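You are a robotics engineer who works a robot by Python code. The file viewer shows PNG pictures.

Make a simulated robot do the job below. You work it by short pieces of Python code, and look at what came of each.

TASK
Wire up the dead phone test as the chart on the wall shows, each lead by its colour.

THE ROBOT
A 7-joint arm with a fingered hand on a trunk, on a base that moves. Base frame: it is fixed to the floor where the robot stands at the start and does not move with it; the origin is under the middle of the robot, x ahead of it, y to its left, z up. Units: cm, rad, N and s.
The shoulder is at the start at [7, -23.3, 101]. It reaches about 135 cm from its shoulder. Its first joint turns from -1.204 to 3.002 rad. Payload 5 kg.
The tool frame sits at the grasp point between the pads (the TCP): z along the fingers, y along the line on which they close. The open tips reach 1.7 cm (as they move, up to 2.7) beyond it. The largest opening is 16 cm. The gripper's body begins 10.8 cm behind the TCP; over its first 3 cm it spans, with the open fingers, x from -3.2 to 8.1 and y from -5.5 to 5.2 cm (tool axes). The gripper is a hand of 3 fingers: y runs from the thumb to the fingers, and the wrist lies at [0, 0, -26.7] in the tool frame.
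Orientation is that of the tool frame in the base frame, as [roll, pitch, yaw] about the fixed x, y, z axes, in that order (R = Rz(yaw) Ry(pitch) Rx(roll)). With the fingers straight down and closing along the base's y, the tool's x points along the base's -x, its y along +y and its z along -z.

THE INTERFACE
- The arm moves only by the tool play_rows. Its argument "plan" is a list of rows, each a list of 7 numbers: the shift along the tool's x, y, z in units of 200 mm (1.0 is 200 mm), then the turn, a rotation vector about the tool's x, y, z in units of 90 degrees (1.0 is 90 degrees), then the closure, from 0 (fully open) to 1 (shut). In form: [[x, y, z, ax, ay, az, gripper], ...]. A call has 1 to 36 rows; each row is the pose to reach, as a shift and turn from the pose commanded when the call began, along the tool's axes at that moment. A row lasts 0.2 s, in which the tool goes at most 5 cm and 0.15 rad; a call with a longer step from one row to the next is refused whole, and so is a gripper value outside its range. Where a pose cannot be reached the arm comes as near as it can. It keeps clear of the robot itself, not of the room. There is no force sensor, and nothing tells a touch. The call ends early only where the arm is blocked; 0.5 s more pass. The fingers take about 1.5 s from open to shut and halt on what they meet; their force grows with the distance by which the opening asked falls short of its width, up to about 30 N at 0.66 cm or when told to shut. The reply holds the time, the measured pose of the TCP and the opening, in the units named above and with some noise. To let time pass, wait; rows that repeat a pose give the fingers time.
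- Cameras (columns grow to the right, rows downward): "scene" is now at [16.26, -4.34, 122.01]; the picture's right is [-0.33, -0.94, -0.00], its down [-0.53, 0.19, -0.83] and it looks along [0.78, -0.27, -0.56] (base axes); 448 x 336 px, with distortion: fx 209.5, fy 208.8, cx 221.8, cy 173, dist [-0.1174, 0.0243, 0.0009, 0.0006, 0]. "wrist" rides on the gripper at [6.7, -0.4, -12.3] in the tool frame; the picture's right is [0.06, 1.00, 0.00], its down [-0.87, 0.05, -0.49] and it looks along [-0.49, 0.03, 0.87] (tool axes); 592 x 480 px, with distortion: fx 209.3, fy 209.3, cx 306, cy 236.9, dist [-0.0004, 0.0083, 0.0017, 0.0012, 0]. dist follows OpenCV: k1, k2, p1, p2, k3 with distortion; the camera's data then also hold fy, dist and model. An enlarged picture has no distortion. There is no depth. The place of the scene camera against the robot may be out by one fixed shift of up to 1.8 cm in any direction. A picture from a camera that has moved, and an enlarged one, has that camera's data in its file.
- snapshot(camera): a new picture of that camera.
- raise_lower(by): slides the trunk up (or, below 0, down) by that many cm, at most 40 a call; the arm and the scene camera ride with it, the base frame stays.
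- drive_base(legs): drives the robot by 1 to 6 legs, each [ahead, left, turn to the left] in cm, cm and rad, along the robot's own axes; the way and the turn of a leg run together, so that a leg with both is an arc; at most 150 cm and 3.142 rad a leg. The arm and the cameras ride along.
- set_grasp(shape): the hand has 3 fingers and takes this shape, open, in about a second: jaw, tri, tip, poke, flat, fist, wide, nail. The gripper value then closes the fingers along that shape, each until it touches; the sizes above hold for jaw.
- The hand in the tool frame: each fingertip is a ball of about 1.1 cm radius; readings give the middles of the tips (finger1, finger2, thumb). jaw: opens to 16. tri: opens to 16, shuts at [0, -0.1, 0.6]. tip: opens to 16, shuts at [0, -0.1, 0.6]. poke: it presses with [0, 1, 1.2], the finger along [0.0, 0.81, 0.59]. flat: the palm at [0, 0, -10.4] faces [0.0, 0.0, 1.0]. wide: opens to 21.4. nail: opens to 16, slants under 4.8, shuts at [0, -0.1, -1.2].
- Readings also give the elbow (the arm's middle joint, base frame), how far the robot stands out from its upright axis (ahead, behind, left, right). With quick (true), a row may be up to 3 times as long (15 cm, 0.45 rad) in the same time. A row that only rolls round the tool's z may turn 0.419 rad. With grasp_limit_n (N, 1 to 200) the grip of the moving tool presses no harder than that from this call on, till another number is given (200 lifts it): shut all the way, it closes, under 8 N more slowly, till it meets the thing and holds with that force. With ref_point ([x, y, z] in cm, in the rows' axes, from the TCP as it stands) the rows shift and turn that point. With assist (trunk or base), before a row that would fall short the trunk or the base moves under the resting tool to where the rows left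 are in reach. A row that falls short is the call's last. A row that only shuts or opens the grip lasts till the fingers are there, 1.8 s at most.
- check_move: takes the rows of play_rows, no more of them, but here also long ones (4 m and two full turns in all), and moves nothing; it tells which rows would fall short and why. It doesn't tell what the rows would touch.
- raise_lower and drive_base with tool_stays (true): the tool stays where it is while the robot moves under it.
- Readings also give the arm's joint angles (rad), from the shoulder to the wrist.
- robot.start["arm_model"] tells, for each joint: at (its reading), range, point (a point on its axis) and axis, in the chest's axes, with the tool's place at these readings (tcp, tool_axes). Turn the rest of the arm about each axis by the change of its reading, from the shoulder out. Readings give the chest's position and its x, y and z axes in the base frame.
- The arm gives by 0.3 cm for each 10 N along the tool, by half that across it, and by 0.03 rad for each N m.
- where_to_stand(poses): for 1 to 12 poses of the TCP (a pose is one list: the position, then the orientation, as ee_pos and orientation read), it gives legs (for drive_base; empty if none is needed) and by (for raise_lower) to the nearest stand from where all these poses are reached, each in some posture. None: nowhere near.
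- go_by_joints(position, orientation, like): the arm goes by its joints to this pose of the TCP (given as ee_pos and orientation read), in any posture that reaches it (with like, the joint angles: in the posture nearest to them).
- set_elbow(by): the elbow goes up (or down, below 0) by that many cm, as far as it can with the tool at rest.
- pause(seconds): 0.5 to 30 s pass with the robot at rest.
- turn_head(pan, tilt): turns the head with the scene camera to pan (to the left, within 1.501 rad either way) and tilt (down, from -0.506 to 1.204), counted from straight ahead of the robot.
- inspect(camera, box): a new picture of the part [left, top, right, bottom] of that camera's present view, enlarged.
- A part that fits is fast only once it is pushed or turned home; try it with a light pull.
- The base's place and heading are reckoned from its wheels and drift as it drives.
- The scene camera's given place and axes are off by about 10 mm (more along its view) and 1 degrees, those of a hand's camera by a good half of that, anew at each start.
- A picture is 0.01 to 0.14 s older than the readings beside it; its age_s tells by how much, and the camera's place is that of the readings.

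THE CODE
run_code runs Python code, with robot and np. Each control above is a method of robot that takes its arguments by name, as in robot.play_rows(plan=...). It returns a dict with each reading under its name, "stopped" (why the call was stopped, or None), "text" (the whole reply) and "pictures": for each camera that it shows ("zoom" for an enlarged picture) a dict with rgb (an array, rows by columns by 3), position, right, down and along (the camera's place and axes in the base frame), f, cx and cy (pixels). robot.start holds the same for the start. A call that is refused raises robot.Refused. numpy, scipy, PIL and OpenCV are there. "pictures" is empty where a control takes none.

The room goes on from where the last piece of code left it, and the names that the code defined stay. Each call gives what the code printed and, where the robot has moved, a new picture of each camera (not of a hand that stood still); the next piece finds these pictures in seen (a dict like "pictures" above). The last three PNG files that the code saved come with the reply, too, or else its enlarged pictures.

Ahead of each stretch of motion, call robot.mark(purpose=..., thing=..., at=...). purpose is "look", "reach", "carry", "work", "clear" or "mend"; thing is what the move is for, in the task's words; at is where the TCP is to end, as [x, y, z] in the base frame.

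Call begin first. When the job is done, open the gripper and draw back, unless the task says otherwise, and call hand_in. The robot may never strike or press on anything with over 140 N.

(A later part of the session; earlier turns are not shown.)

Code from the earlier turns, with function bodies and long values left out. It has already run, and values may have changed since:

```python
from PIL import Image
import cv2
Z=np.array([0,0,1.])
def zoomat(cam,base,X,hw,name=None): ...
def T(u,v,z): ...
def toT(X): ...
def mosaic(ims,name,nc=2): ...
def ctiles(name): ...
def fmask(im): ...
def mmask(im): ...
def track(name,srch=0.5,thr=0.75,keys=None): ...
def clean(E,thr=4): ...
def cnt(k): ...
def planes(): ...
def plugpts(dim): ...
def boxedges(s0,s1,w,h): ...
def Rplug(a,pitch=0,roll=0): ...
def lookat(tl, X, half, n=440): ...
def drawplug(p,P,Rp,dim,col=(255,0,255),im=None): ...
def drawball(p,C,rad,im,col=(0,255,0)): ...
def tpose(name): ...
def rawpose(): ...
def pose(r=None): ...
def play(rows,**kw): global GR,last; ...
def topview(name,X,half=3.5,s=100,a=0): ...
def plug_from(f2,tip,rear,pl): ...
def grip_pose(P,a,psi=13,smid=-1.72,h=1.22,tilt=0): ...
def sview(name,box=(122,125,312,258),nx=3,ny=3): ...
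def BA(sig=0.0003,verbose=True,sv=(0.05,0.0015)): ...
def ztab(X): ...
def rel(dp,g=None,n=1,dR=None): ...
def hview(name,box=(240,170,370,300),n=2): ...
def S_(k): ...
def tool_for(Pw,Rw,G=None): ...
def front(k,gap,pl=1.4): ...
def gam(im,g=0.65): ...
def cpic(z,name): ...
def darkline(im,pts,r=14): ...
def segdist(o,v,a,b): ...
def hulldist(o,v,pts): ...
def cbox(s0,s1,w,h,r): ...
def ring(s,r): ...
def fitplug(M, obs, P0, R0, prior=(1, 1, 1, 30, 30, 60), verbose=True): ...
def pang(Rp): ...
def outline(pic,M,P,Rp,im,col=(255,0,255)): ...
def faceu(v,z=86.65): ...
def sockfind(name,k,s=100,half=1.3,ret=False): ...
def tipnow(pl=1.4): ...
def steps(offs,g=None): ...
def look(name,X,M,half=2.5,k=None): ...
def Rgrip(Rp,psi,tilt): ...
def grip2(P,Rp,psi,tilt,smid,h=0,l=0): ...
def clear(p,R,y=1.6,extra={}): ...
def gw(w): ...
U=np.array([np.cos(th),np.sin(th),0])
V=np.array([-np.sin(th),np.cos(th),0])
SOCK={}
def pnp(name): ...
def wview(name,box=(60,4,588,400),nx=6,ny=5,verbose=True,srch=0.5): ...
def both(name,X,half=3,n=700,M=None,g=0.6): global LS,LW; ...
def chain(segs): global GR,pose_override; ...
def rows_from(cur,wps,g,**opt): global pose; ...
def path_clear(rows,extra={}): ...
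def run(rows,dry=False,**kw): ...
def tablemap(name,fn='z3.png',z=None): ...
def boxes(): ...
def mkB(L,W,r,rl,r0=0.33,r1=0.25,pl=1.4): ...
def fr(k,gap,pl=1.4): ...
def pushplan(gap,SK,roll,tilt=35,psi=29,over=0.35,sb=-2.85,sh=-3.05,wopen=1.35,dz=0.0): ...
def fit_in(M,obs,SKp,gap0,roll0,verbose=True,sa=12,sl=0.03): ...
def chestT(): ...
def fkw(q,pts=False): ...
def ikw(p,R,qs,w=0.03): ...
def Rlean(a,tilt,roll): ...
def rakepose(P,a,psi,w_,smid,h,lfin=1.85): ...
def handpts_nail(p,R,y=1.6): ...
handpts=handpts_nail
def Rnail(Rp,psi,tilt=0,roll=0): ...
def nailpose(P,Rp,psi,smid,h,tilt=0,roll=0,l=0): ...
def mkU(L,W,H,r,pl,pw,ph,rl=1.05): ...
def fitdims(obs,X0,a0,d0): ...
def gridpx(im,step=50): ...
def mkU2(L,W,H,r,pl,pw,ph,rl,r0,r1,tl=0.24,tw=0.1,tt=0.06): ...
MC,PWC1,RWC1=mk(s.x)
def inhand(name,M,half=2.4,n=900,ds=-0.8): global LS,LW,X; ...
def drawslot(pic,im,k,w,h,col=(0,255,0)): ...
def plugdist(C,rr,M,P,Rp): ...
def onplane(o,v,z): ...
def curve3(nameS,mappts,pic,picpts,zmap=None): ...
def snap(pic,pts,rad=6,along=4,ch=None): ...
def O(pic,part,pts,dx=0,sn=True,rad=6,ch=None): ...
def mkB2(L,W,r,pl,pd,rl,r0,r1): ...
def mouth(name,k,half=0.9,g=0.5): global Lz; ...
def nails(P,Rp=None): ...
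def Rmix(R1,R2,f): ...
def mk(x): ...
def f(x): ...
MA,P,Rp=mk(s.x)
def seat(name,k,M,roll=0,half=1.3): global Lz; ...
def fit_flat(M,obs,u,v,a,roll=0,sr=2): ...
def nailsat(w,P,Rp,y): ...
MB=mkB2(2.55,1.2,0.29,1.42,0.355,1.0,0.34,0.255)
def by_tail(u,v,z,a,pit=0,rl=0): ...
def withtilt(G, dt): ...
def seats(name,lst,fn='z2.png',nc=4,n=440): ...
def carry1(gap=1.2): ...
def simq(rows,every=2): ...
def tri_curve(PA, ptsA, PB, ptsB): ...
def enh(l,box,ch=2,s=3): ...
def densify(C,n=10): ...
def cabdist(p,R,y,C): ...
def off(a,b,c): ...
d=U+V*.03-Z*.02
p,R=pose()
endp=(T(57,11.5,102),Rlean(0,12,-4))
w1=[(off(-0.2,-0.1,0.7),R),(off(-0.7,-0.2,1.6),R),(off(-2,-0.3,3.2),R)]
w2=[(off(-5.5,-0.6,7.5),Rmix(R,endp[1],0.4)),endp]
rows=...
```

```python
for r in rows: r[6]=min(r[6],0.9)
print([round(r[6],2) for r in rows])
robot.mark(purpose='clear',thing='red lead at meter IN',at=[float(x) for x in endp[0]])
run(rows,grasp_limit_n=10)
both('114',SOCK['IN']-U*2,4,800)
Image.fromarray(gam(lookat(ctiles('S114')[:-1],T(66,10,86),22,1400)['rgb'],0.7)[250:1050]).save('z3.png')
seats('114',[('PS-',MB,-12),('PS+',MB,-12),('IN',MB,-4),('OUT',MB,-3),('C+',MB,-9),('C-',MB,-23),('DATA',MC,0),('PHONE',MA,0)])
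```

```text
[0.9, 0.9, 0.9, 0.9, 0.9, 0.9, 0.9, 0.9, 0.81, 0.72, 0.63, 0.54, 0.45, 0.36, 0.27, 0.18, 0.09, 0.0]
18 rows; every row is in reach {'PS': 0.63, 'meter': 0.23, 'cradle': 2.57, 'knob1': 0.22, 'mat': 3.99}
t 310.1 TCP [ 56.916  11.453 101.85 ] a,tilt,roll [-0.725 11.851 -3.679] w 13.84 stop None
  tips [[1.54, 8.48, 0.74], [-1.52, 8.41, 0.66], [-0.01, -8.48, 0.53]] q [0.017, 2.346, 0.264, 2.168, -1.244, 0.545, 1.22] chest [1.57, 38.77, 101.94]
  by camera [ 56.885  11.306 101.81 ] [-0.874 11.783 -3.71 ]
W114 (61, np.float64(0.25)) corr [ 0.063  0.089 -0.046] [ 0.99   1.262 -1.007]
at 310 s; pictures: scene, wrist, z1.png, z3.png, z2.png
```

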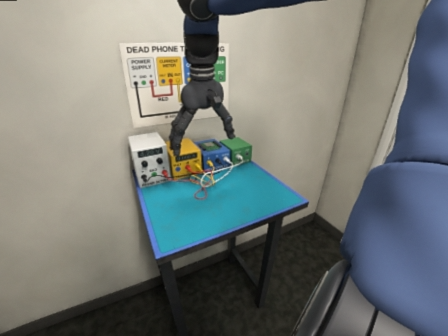

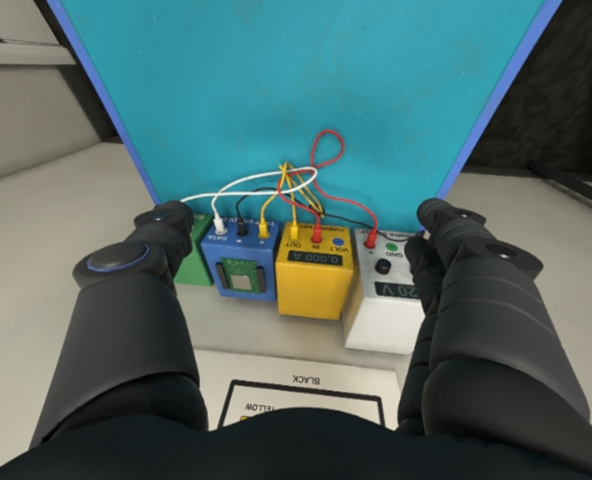

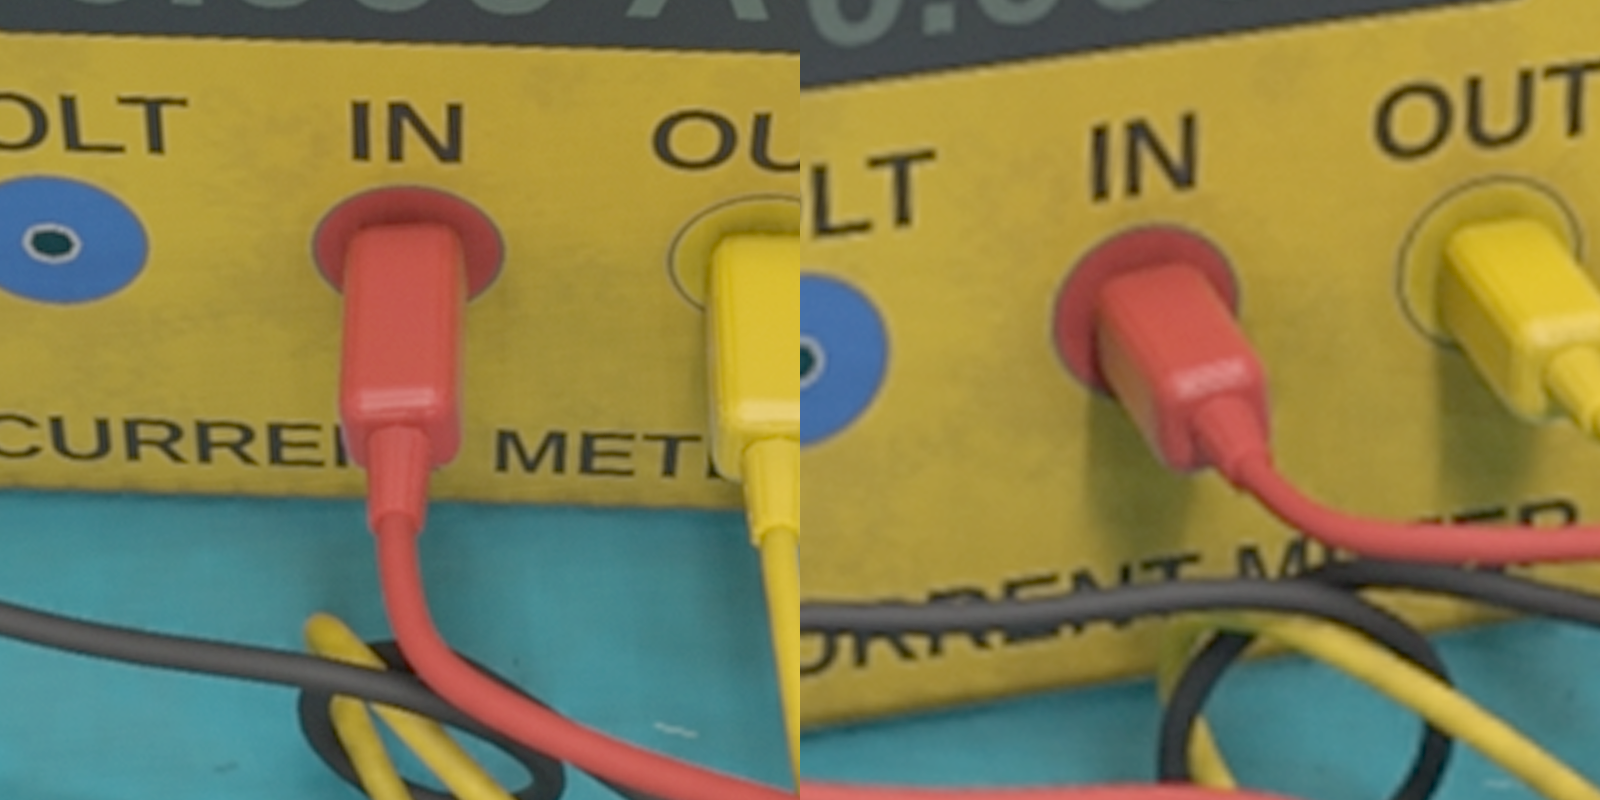

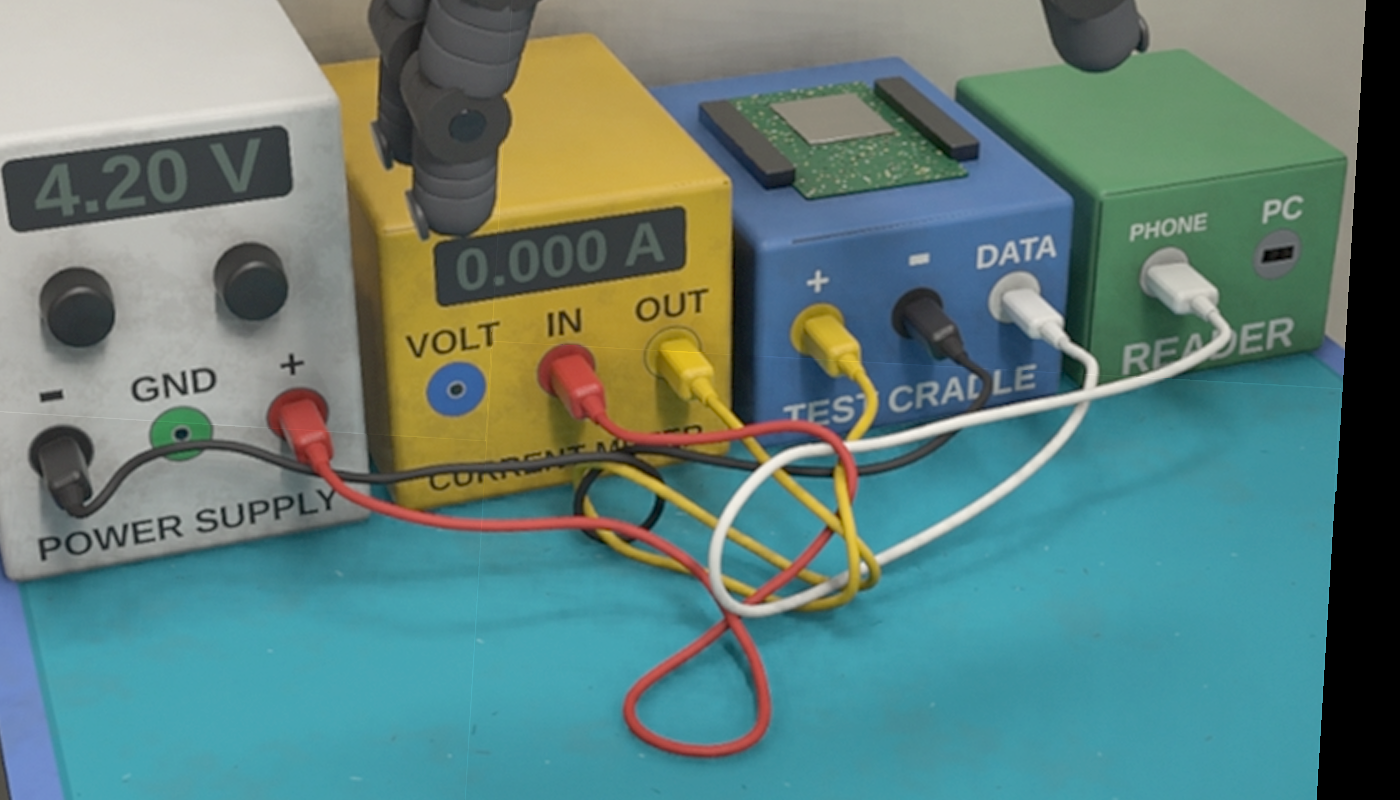

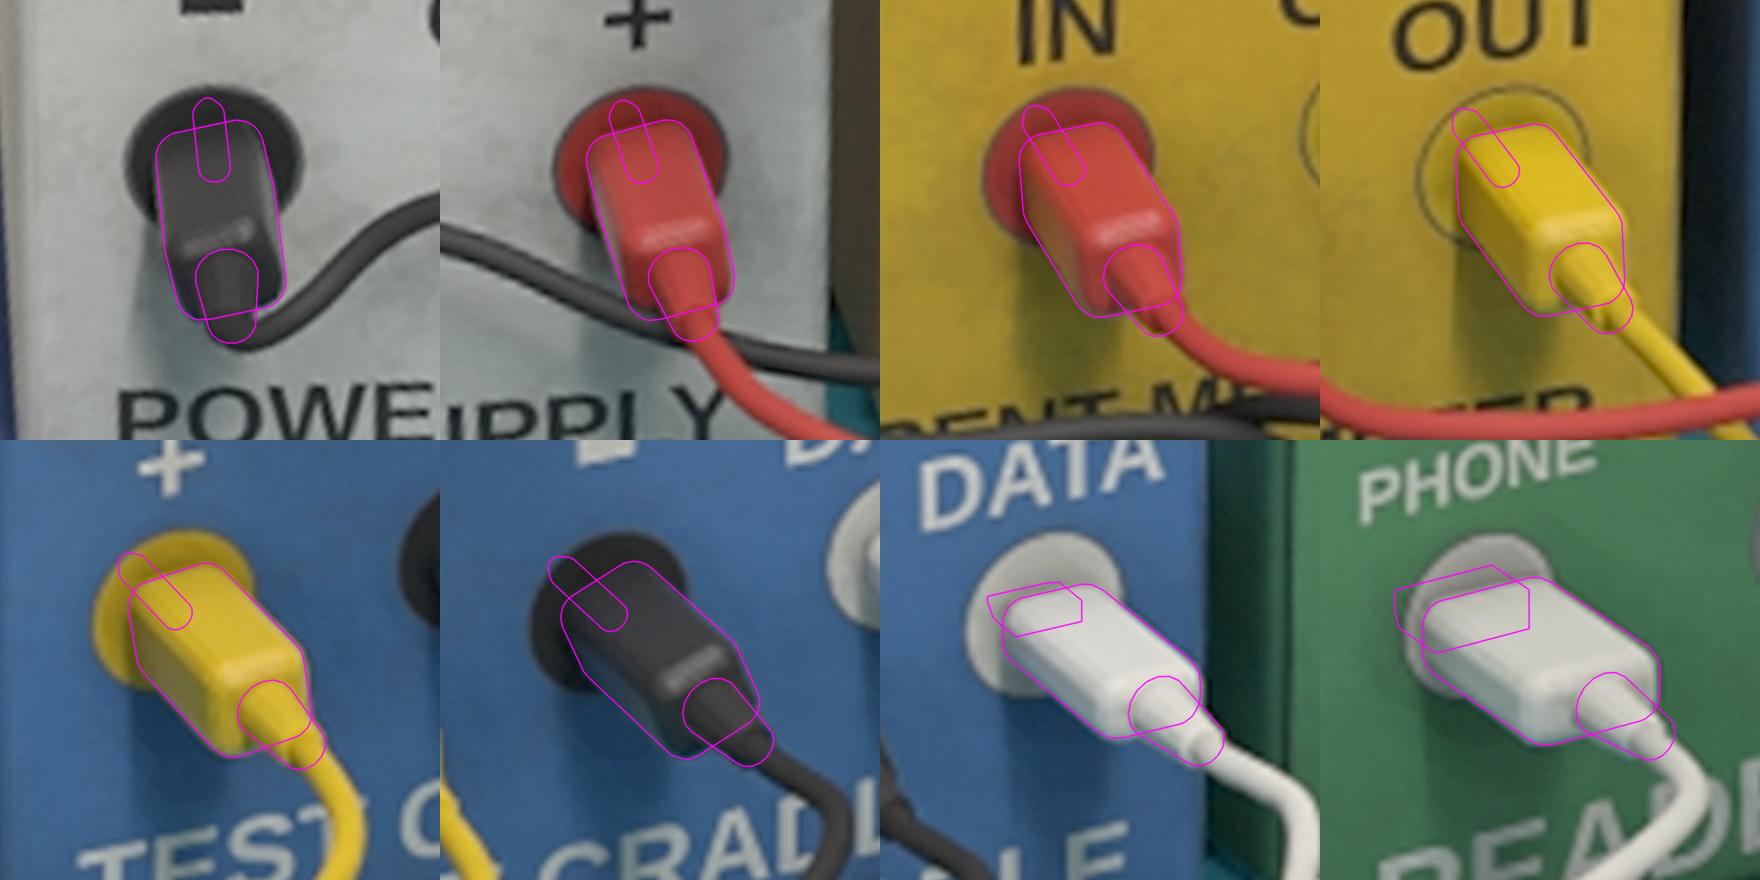

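```python
robot.pause(seconds=4)
both('115',SOCK['IN']-U*2,4,400)
W=robot.snapshot(camera='wrist')['pictures']['wrist']; ims=[]
for k,M,r_ in [('PS+',MB,-12),('IN',MB,-4),('OUT',MB,-3),('C+',MB,-9),('C-',MB,-23),('DATA',MC,0)]:
    l=lookat([cpic(zoomat('wrist',W,SOCK[k]-U*1.3,40),'W115')],SOCK[k]-U*1.3,2.4,440); ims.append(outline(l,M,SOCK[k],Rplug(0,0,r_),gam(l['rgb'],0.7)))
mosaic(ims,'z1.png',3)
seats('115',[('PS-',MB,-12),('PS+',MB,-12),('IN',MB,-4),('OUT',MB,-3),('C+',MB,-9),('C-',MB,-23),('DATA',MC,0),('PHONE',MA,0)])
z=robot.inspect(camera='scene',box=[112,36,240,132])['pictures']['zoom']['rgb']
s0=robot.start['pictures']['scene']['rgb']
Image.fromarray(np.hstack([cv2.resize(z,(896,672),interpolation=cv2.INTER_CUBIC),cv2.resize(s0,(896,672),interpolation=cv2.INTER_CUBIC)])).save('z3.png')
```

```text
W115 (61, np.float64(0.25)) corr [ 0.079  0.099 -0.063] [ 0.939  1.073 -1.016]
at 314 s; pictures: scene, wrist, z1.png, z2.png, z3.png
```

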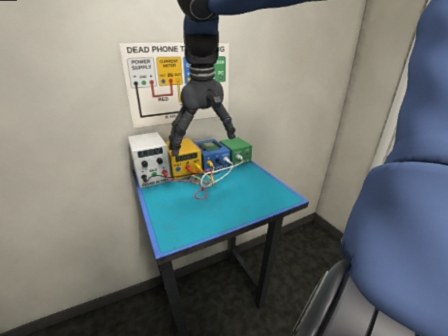

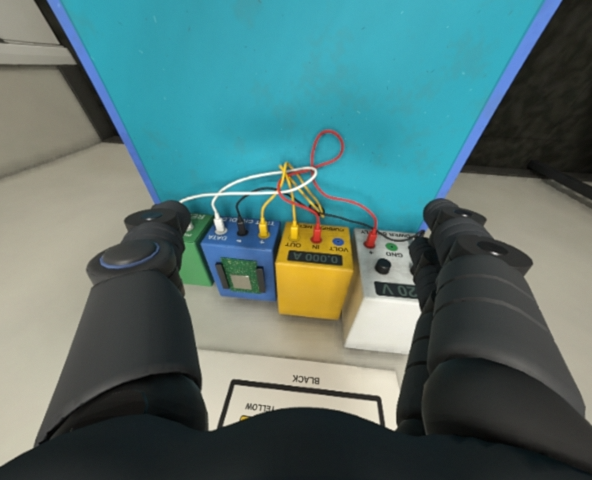

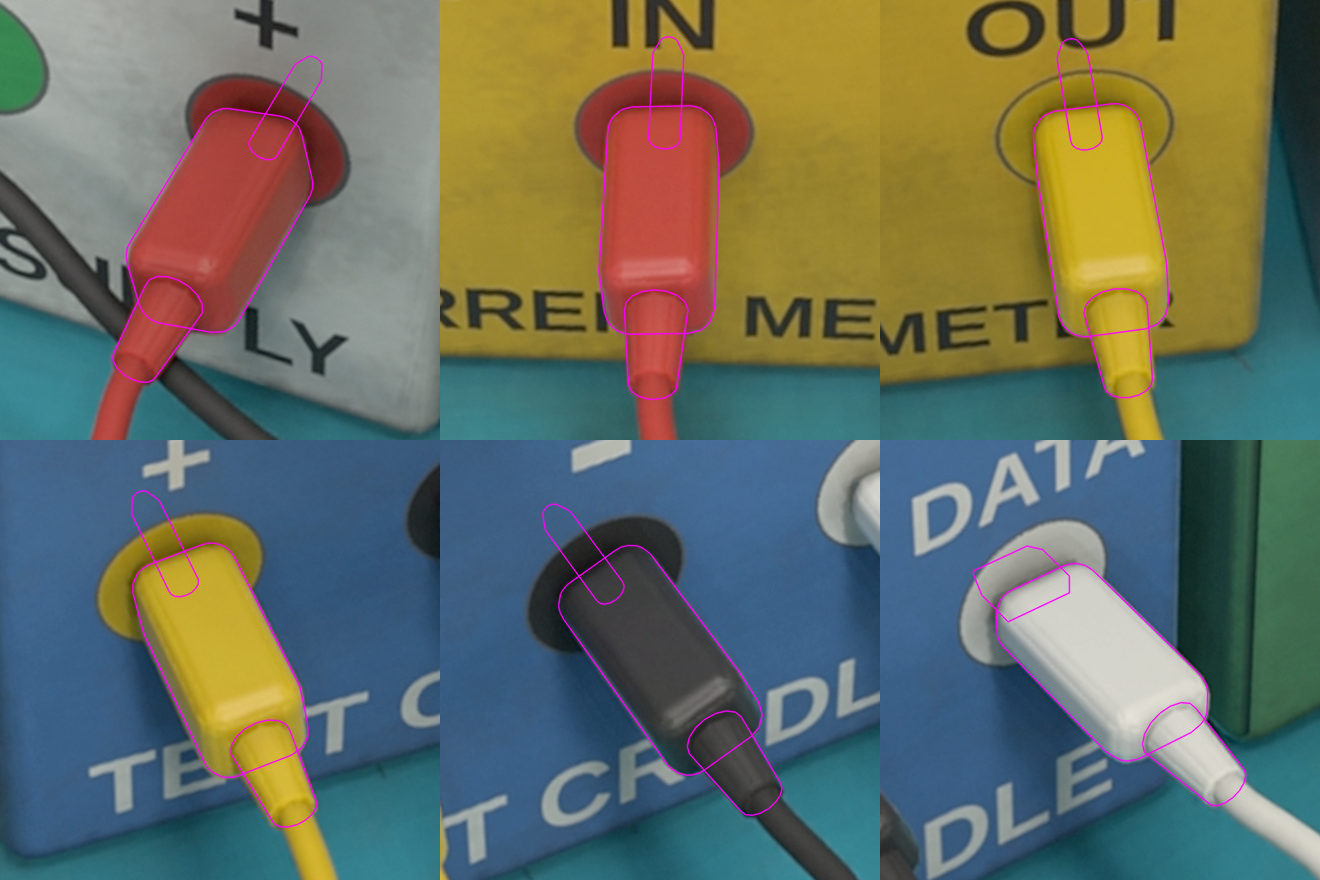

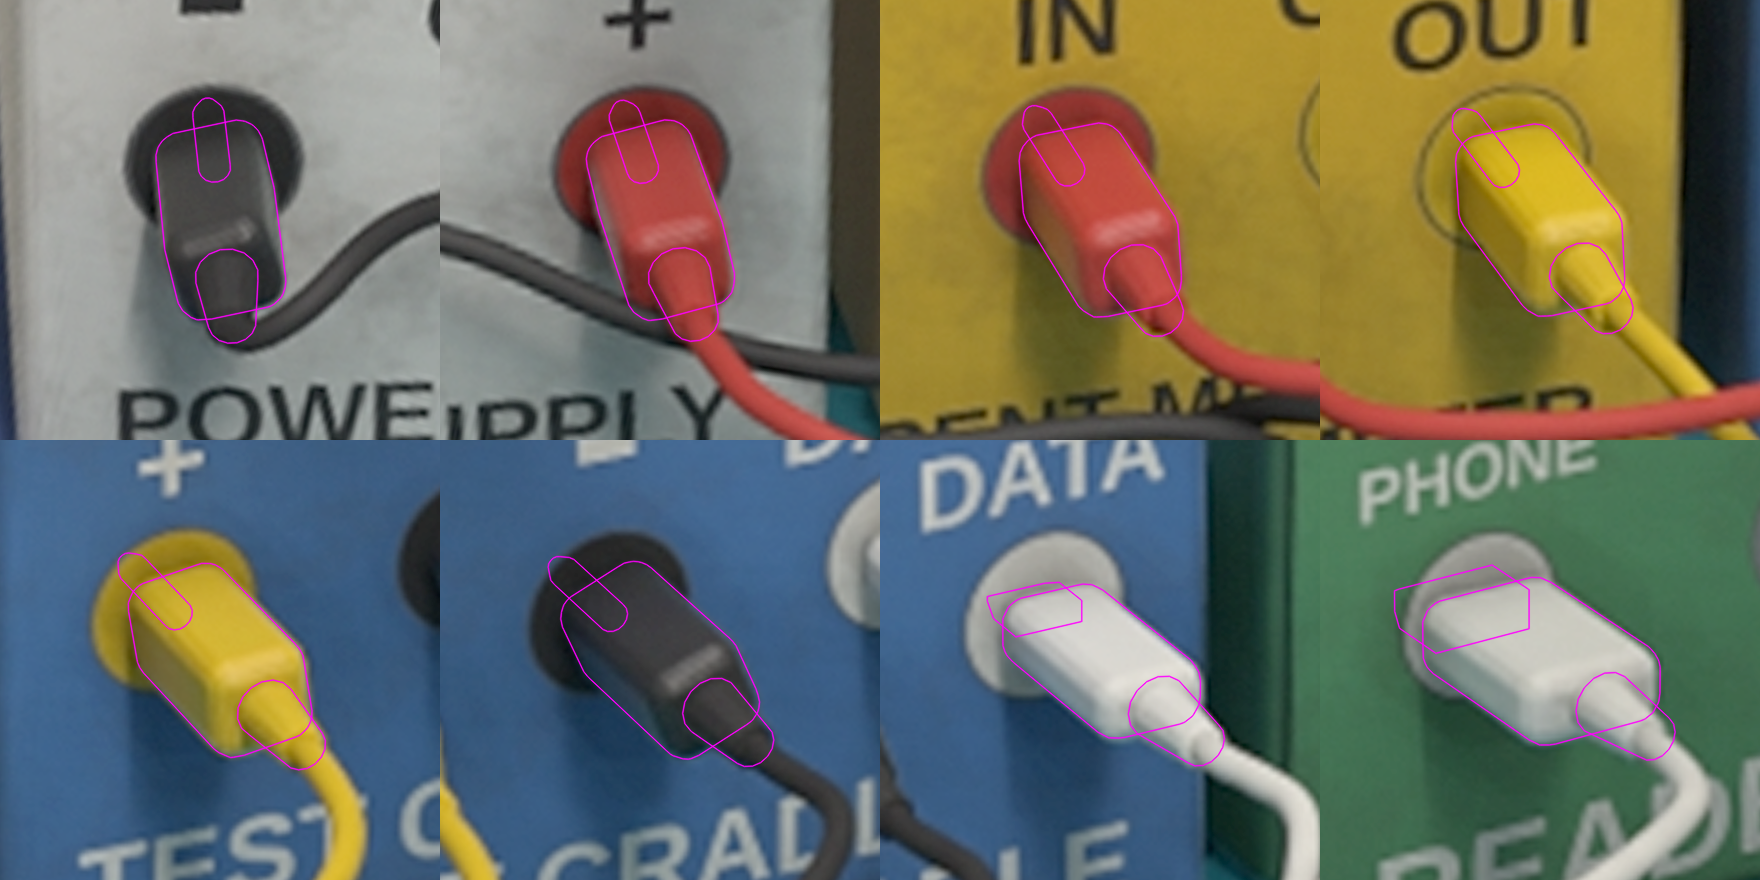

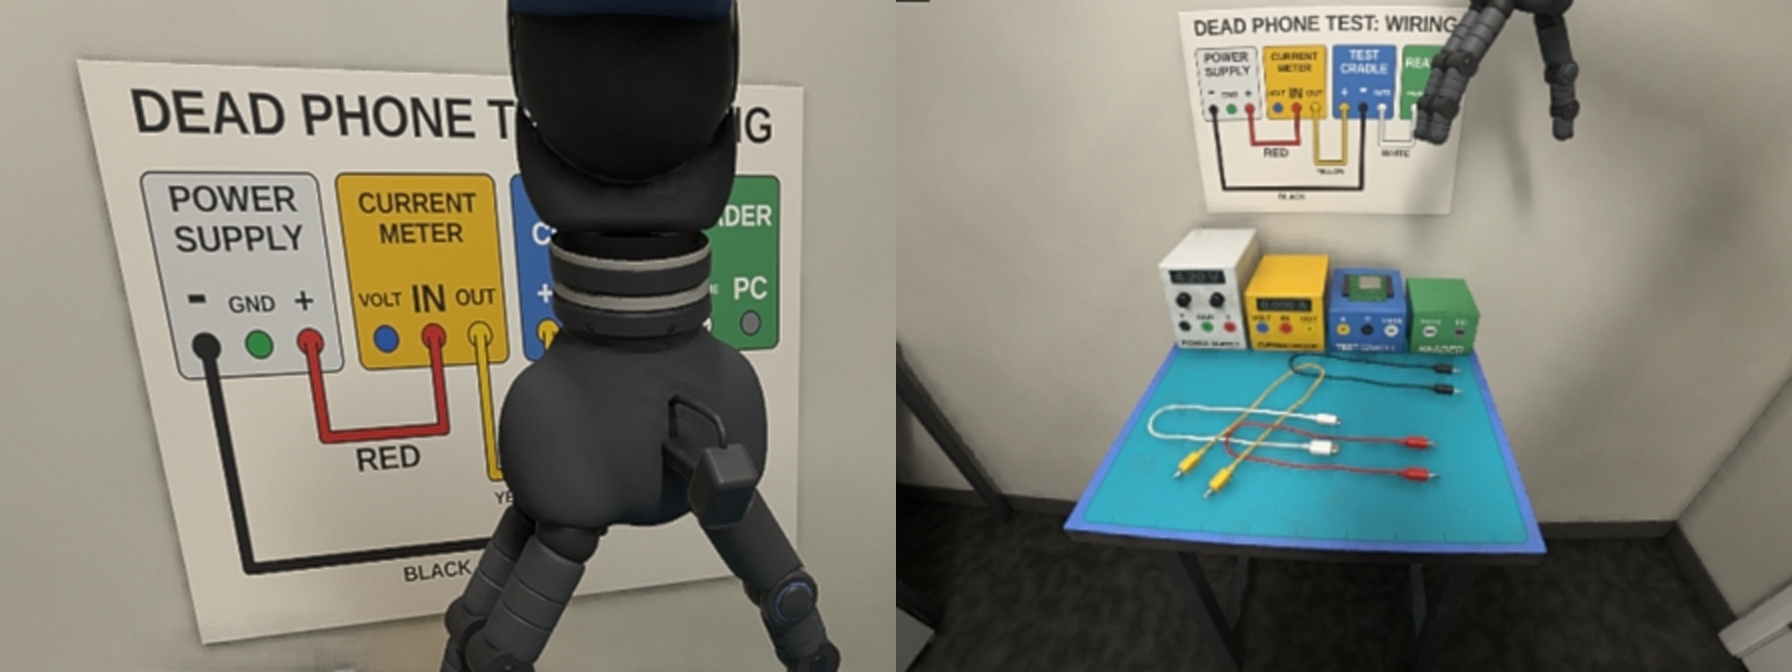

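Request:
hand_in()

```text
Handed in.
```

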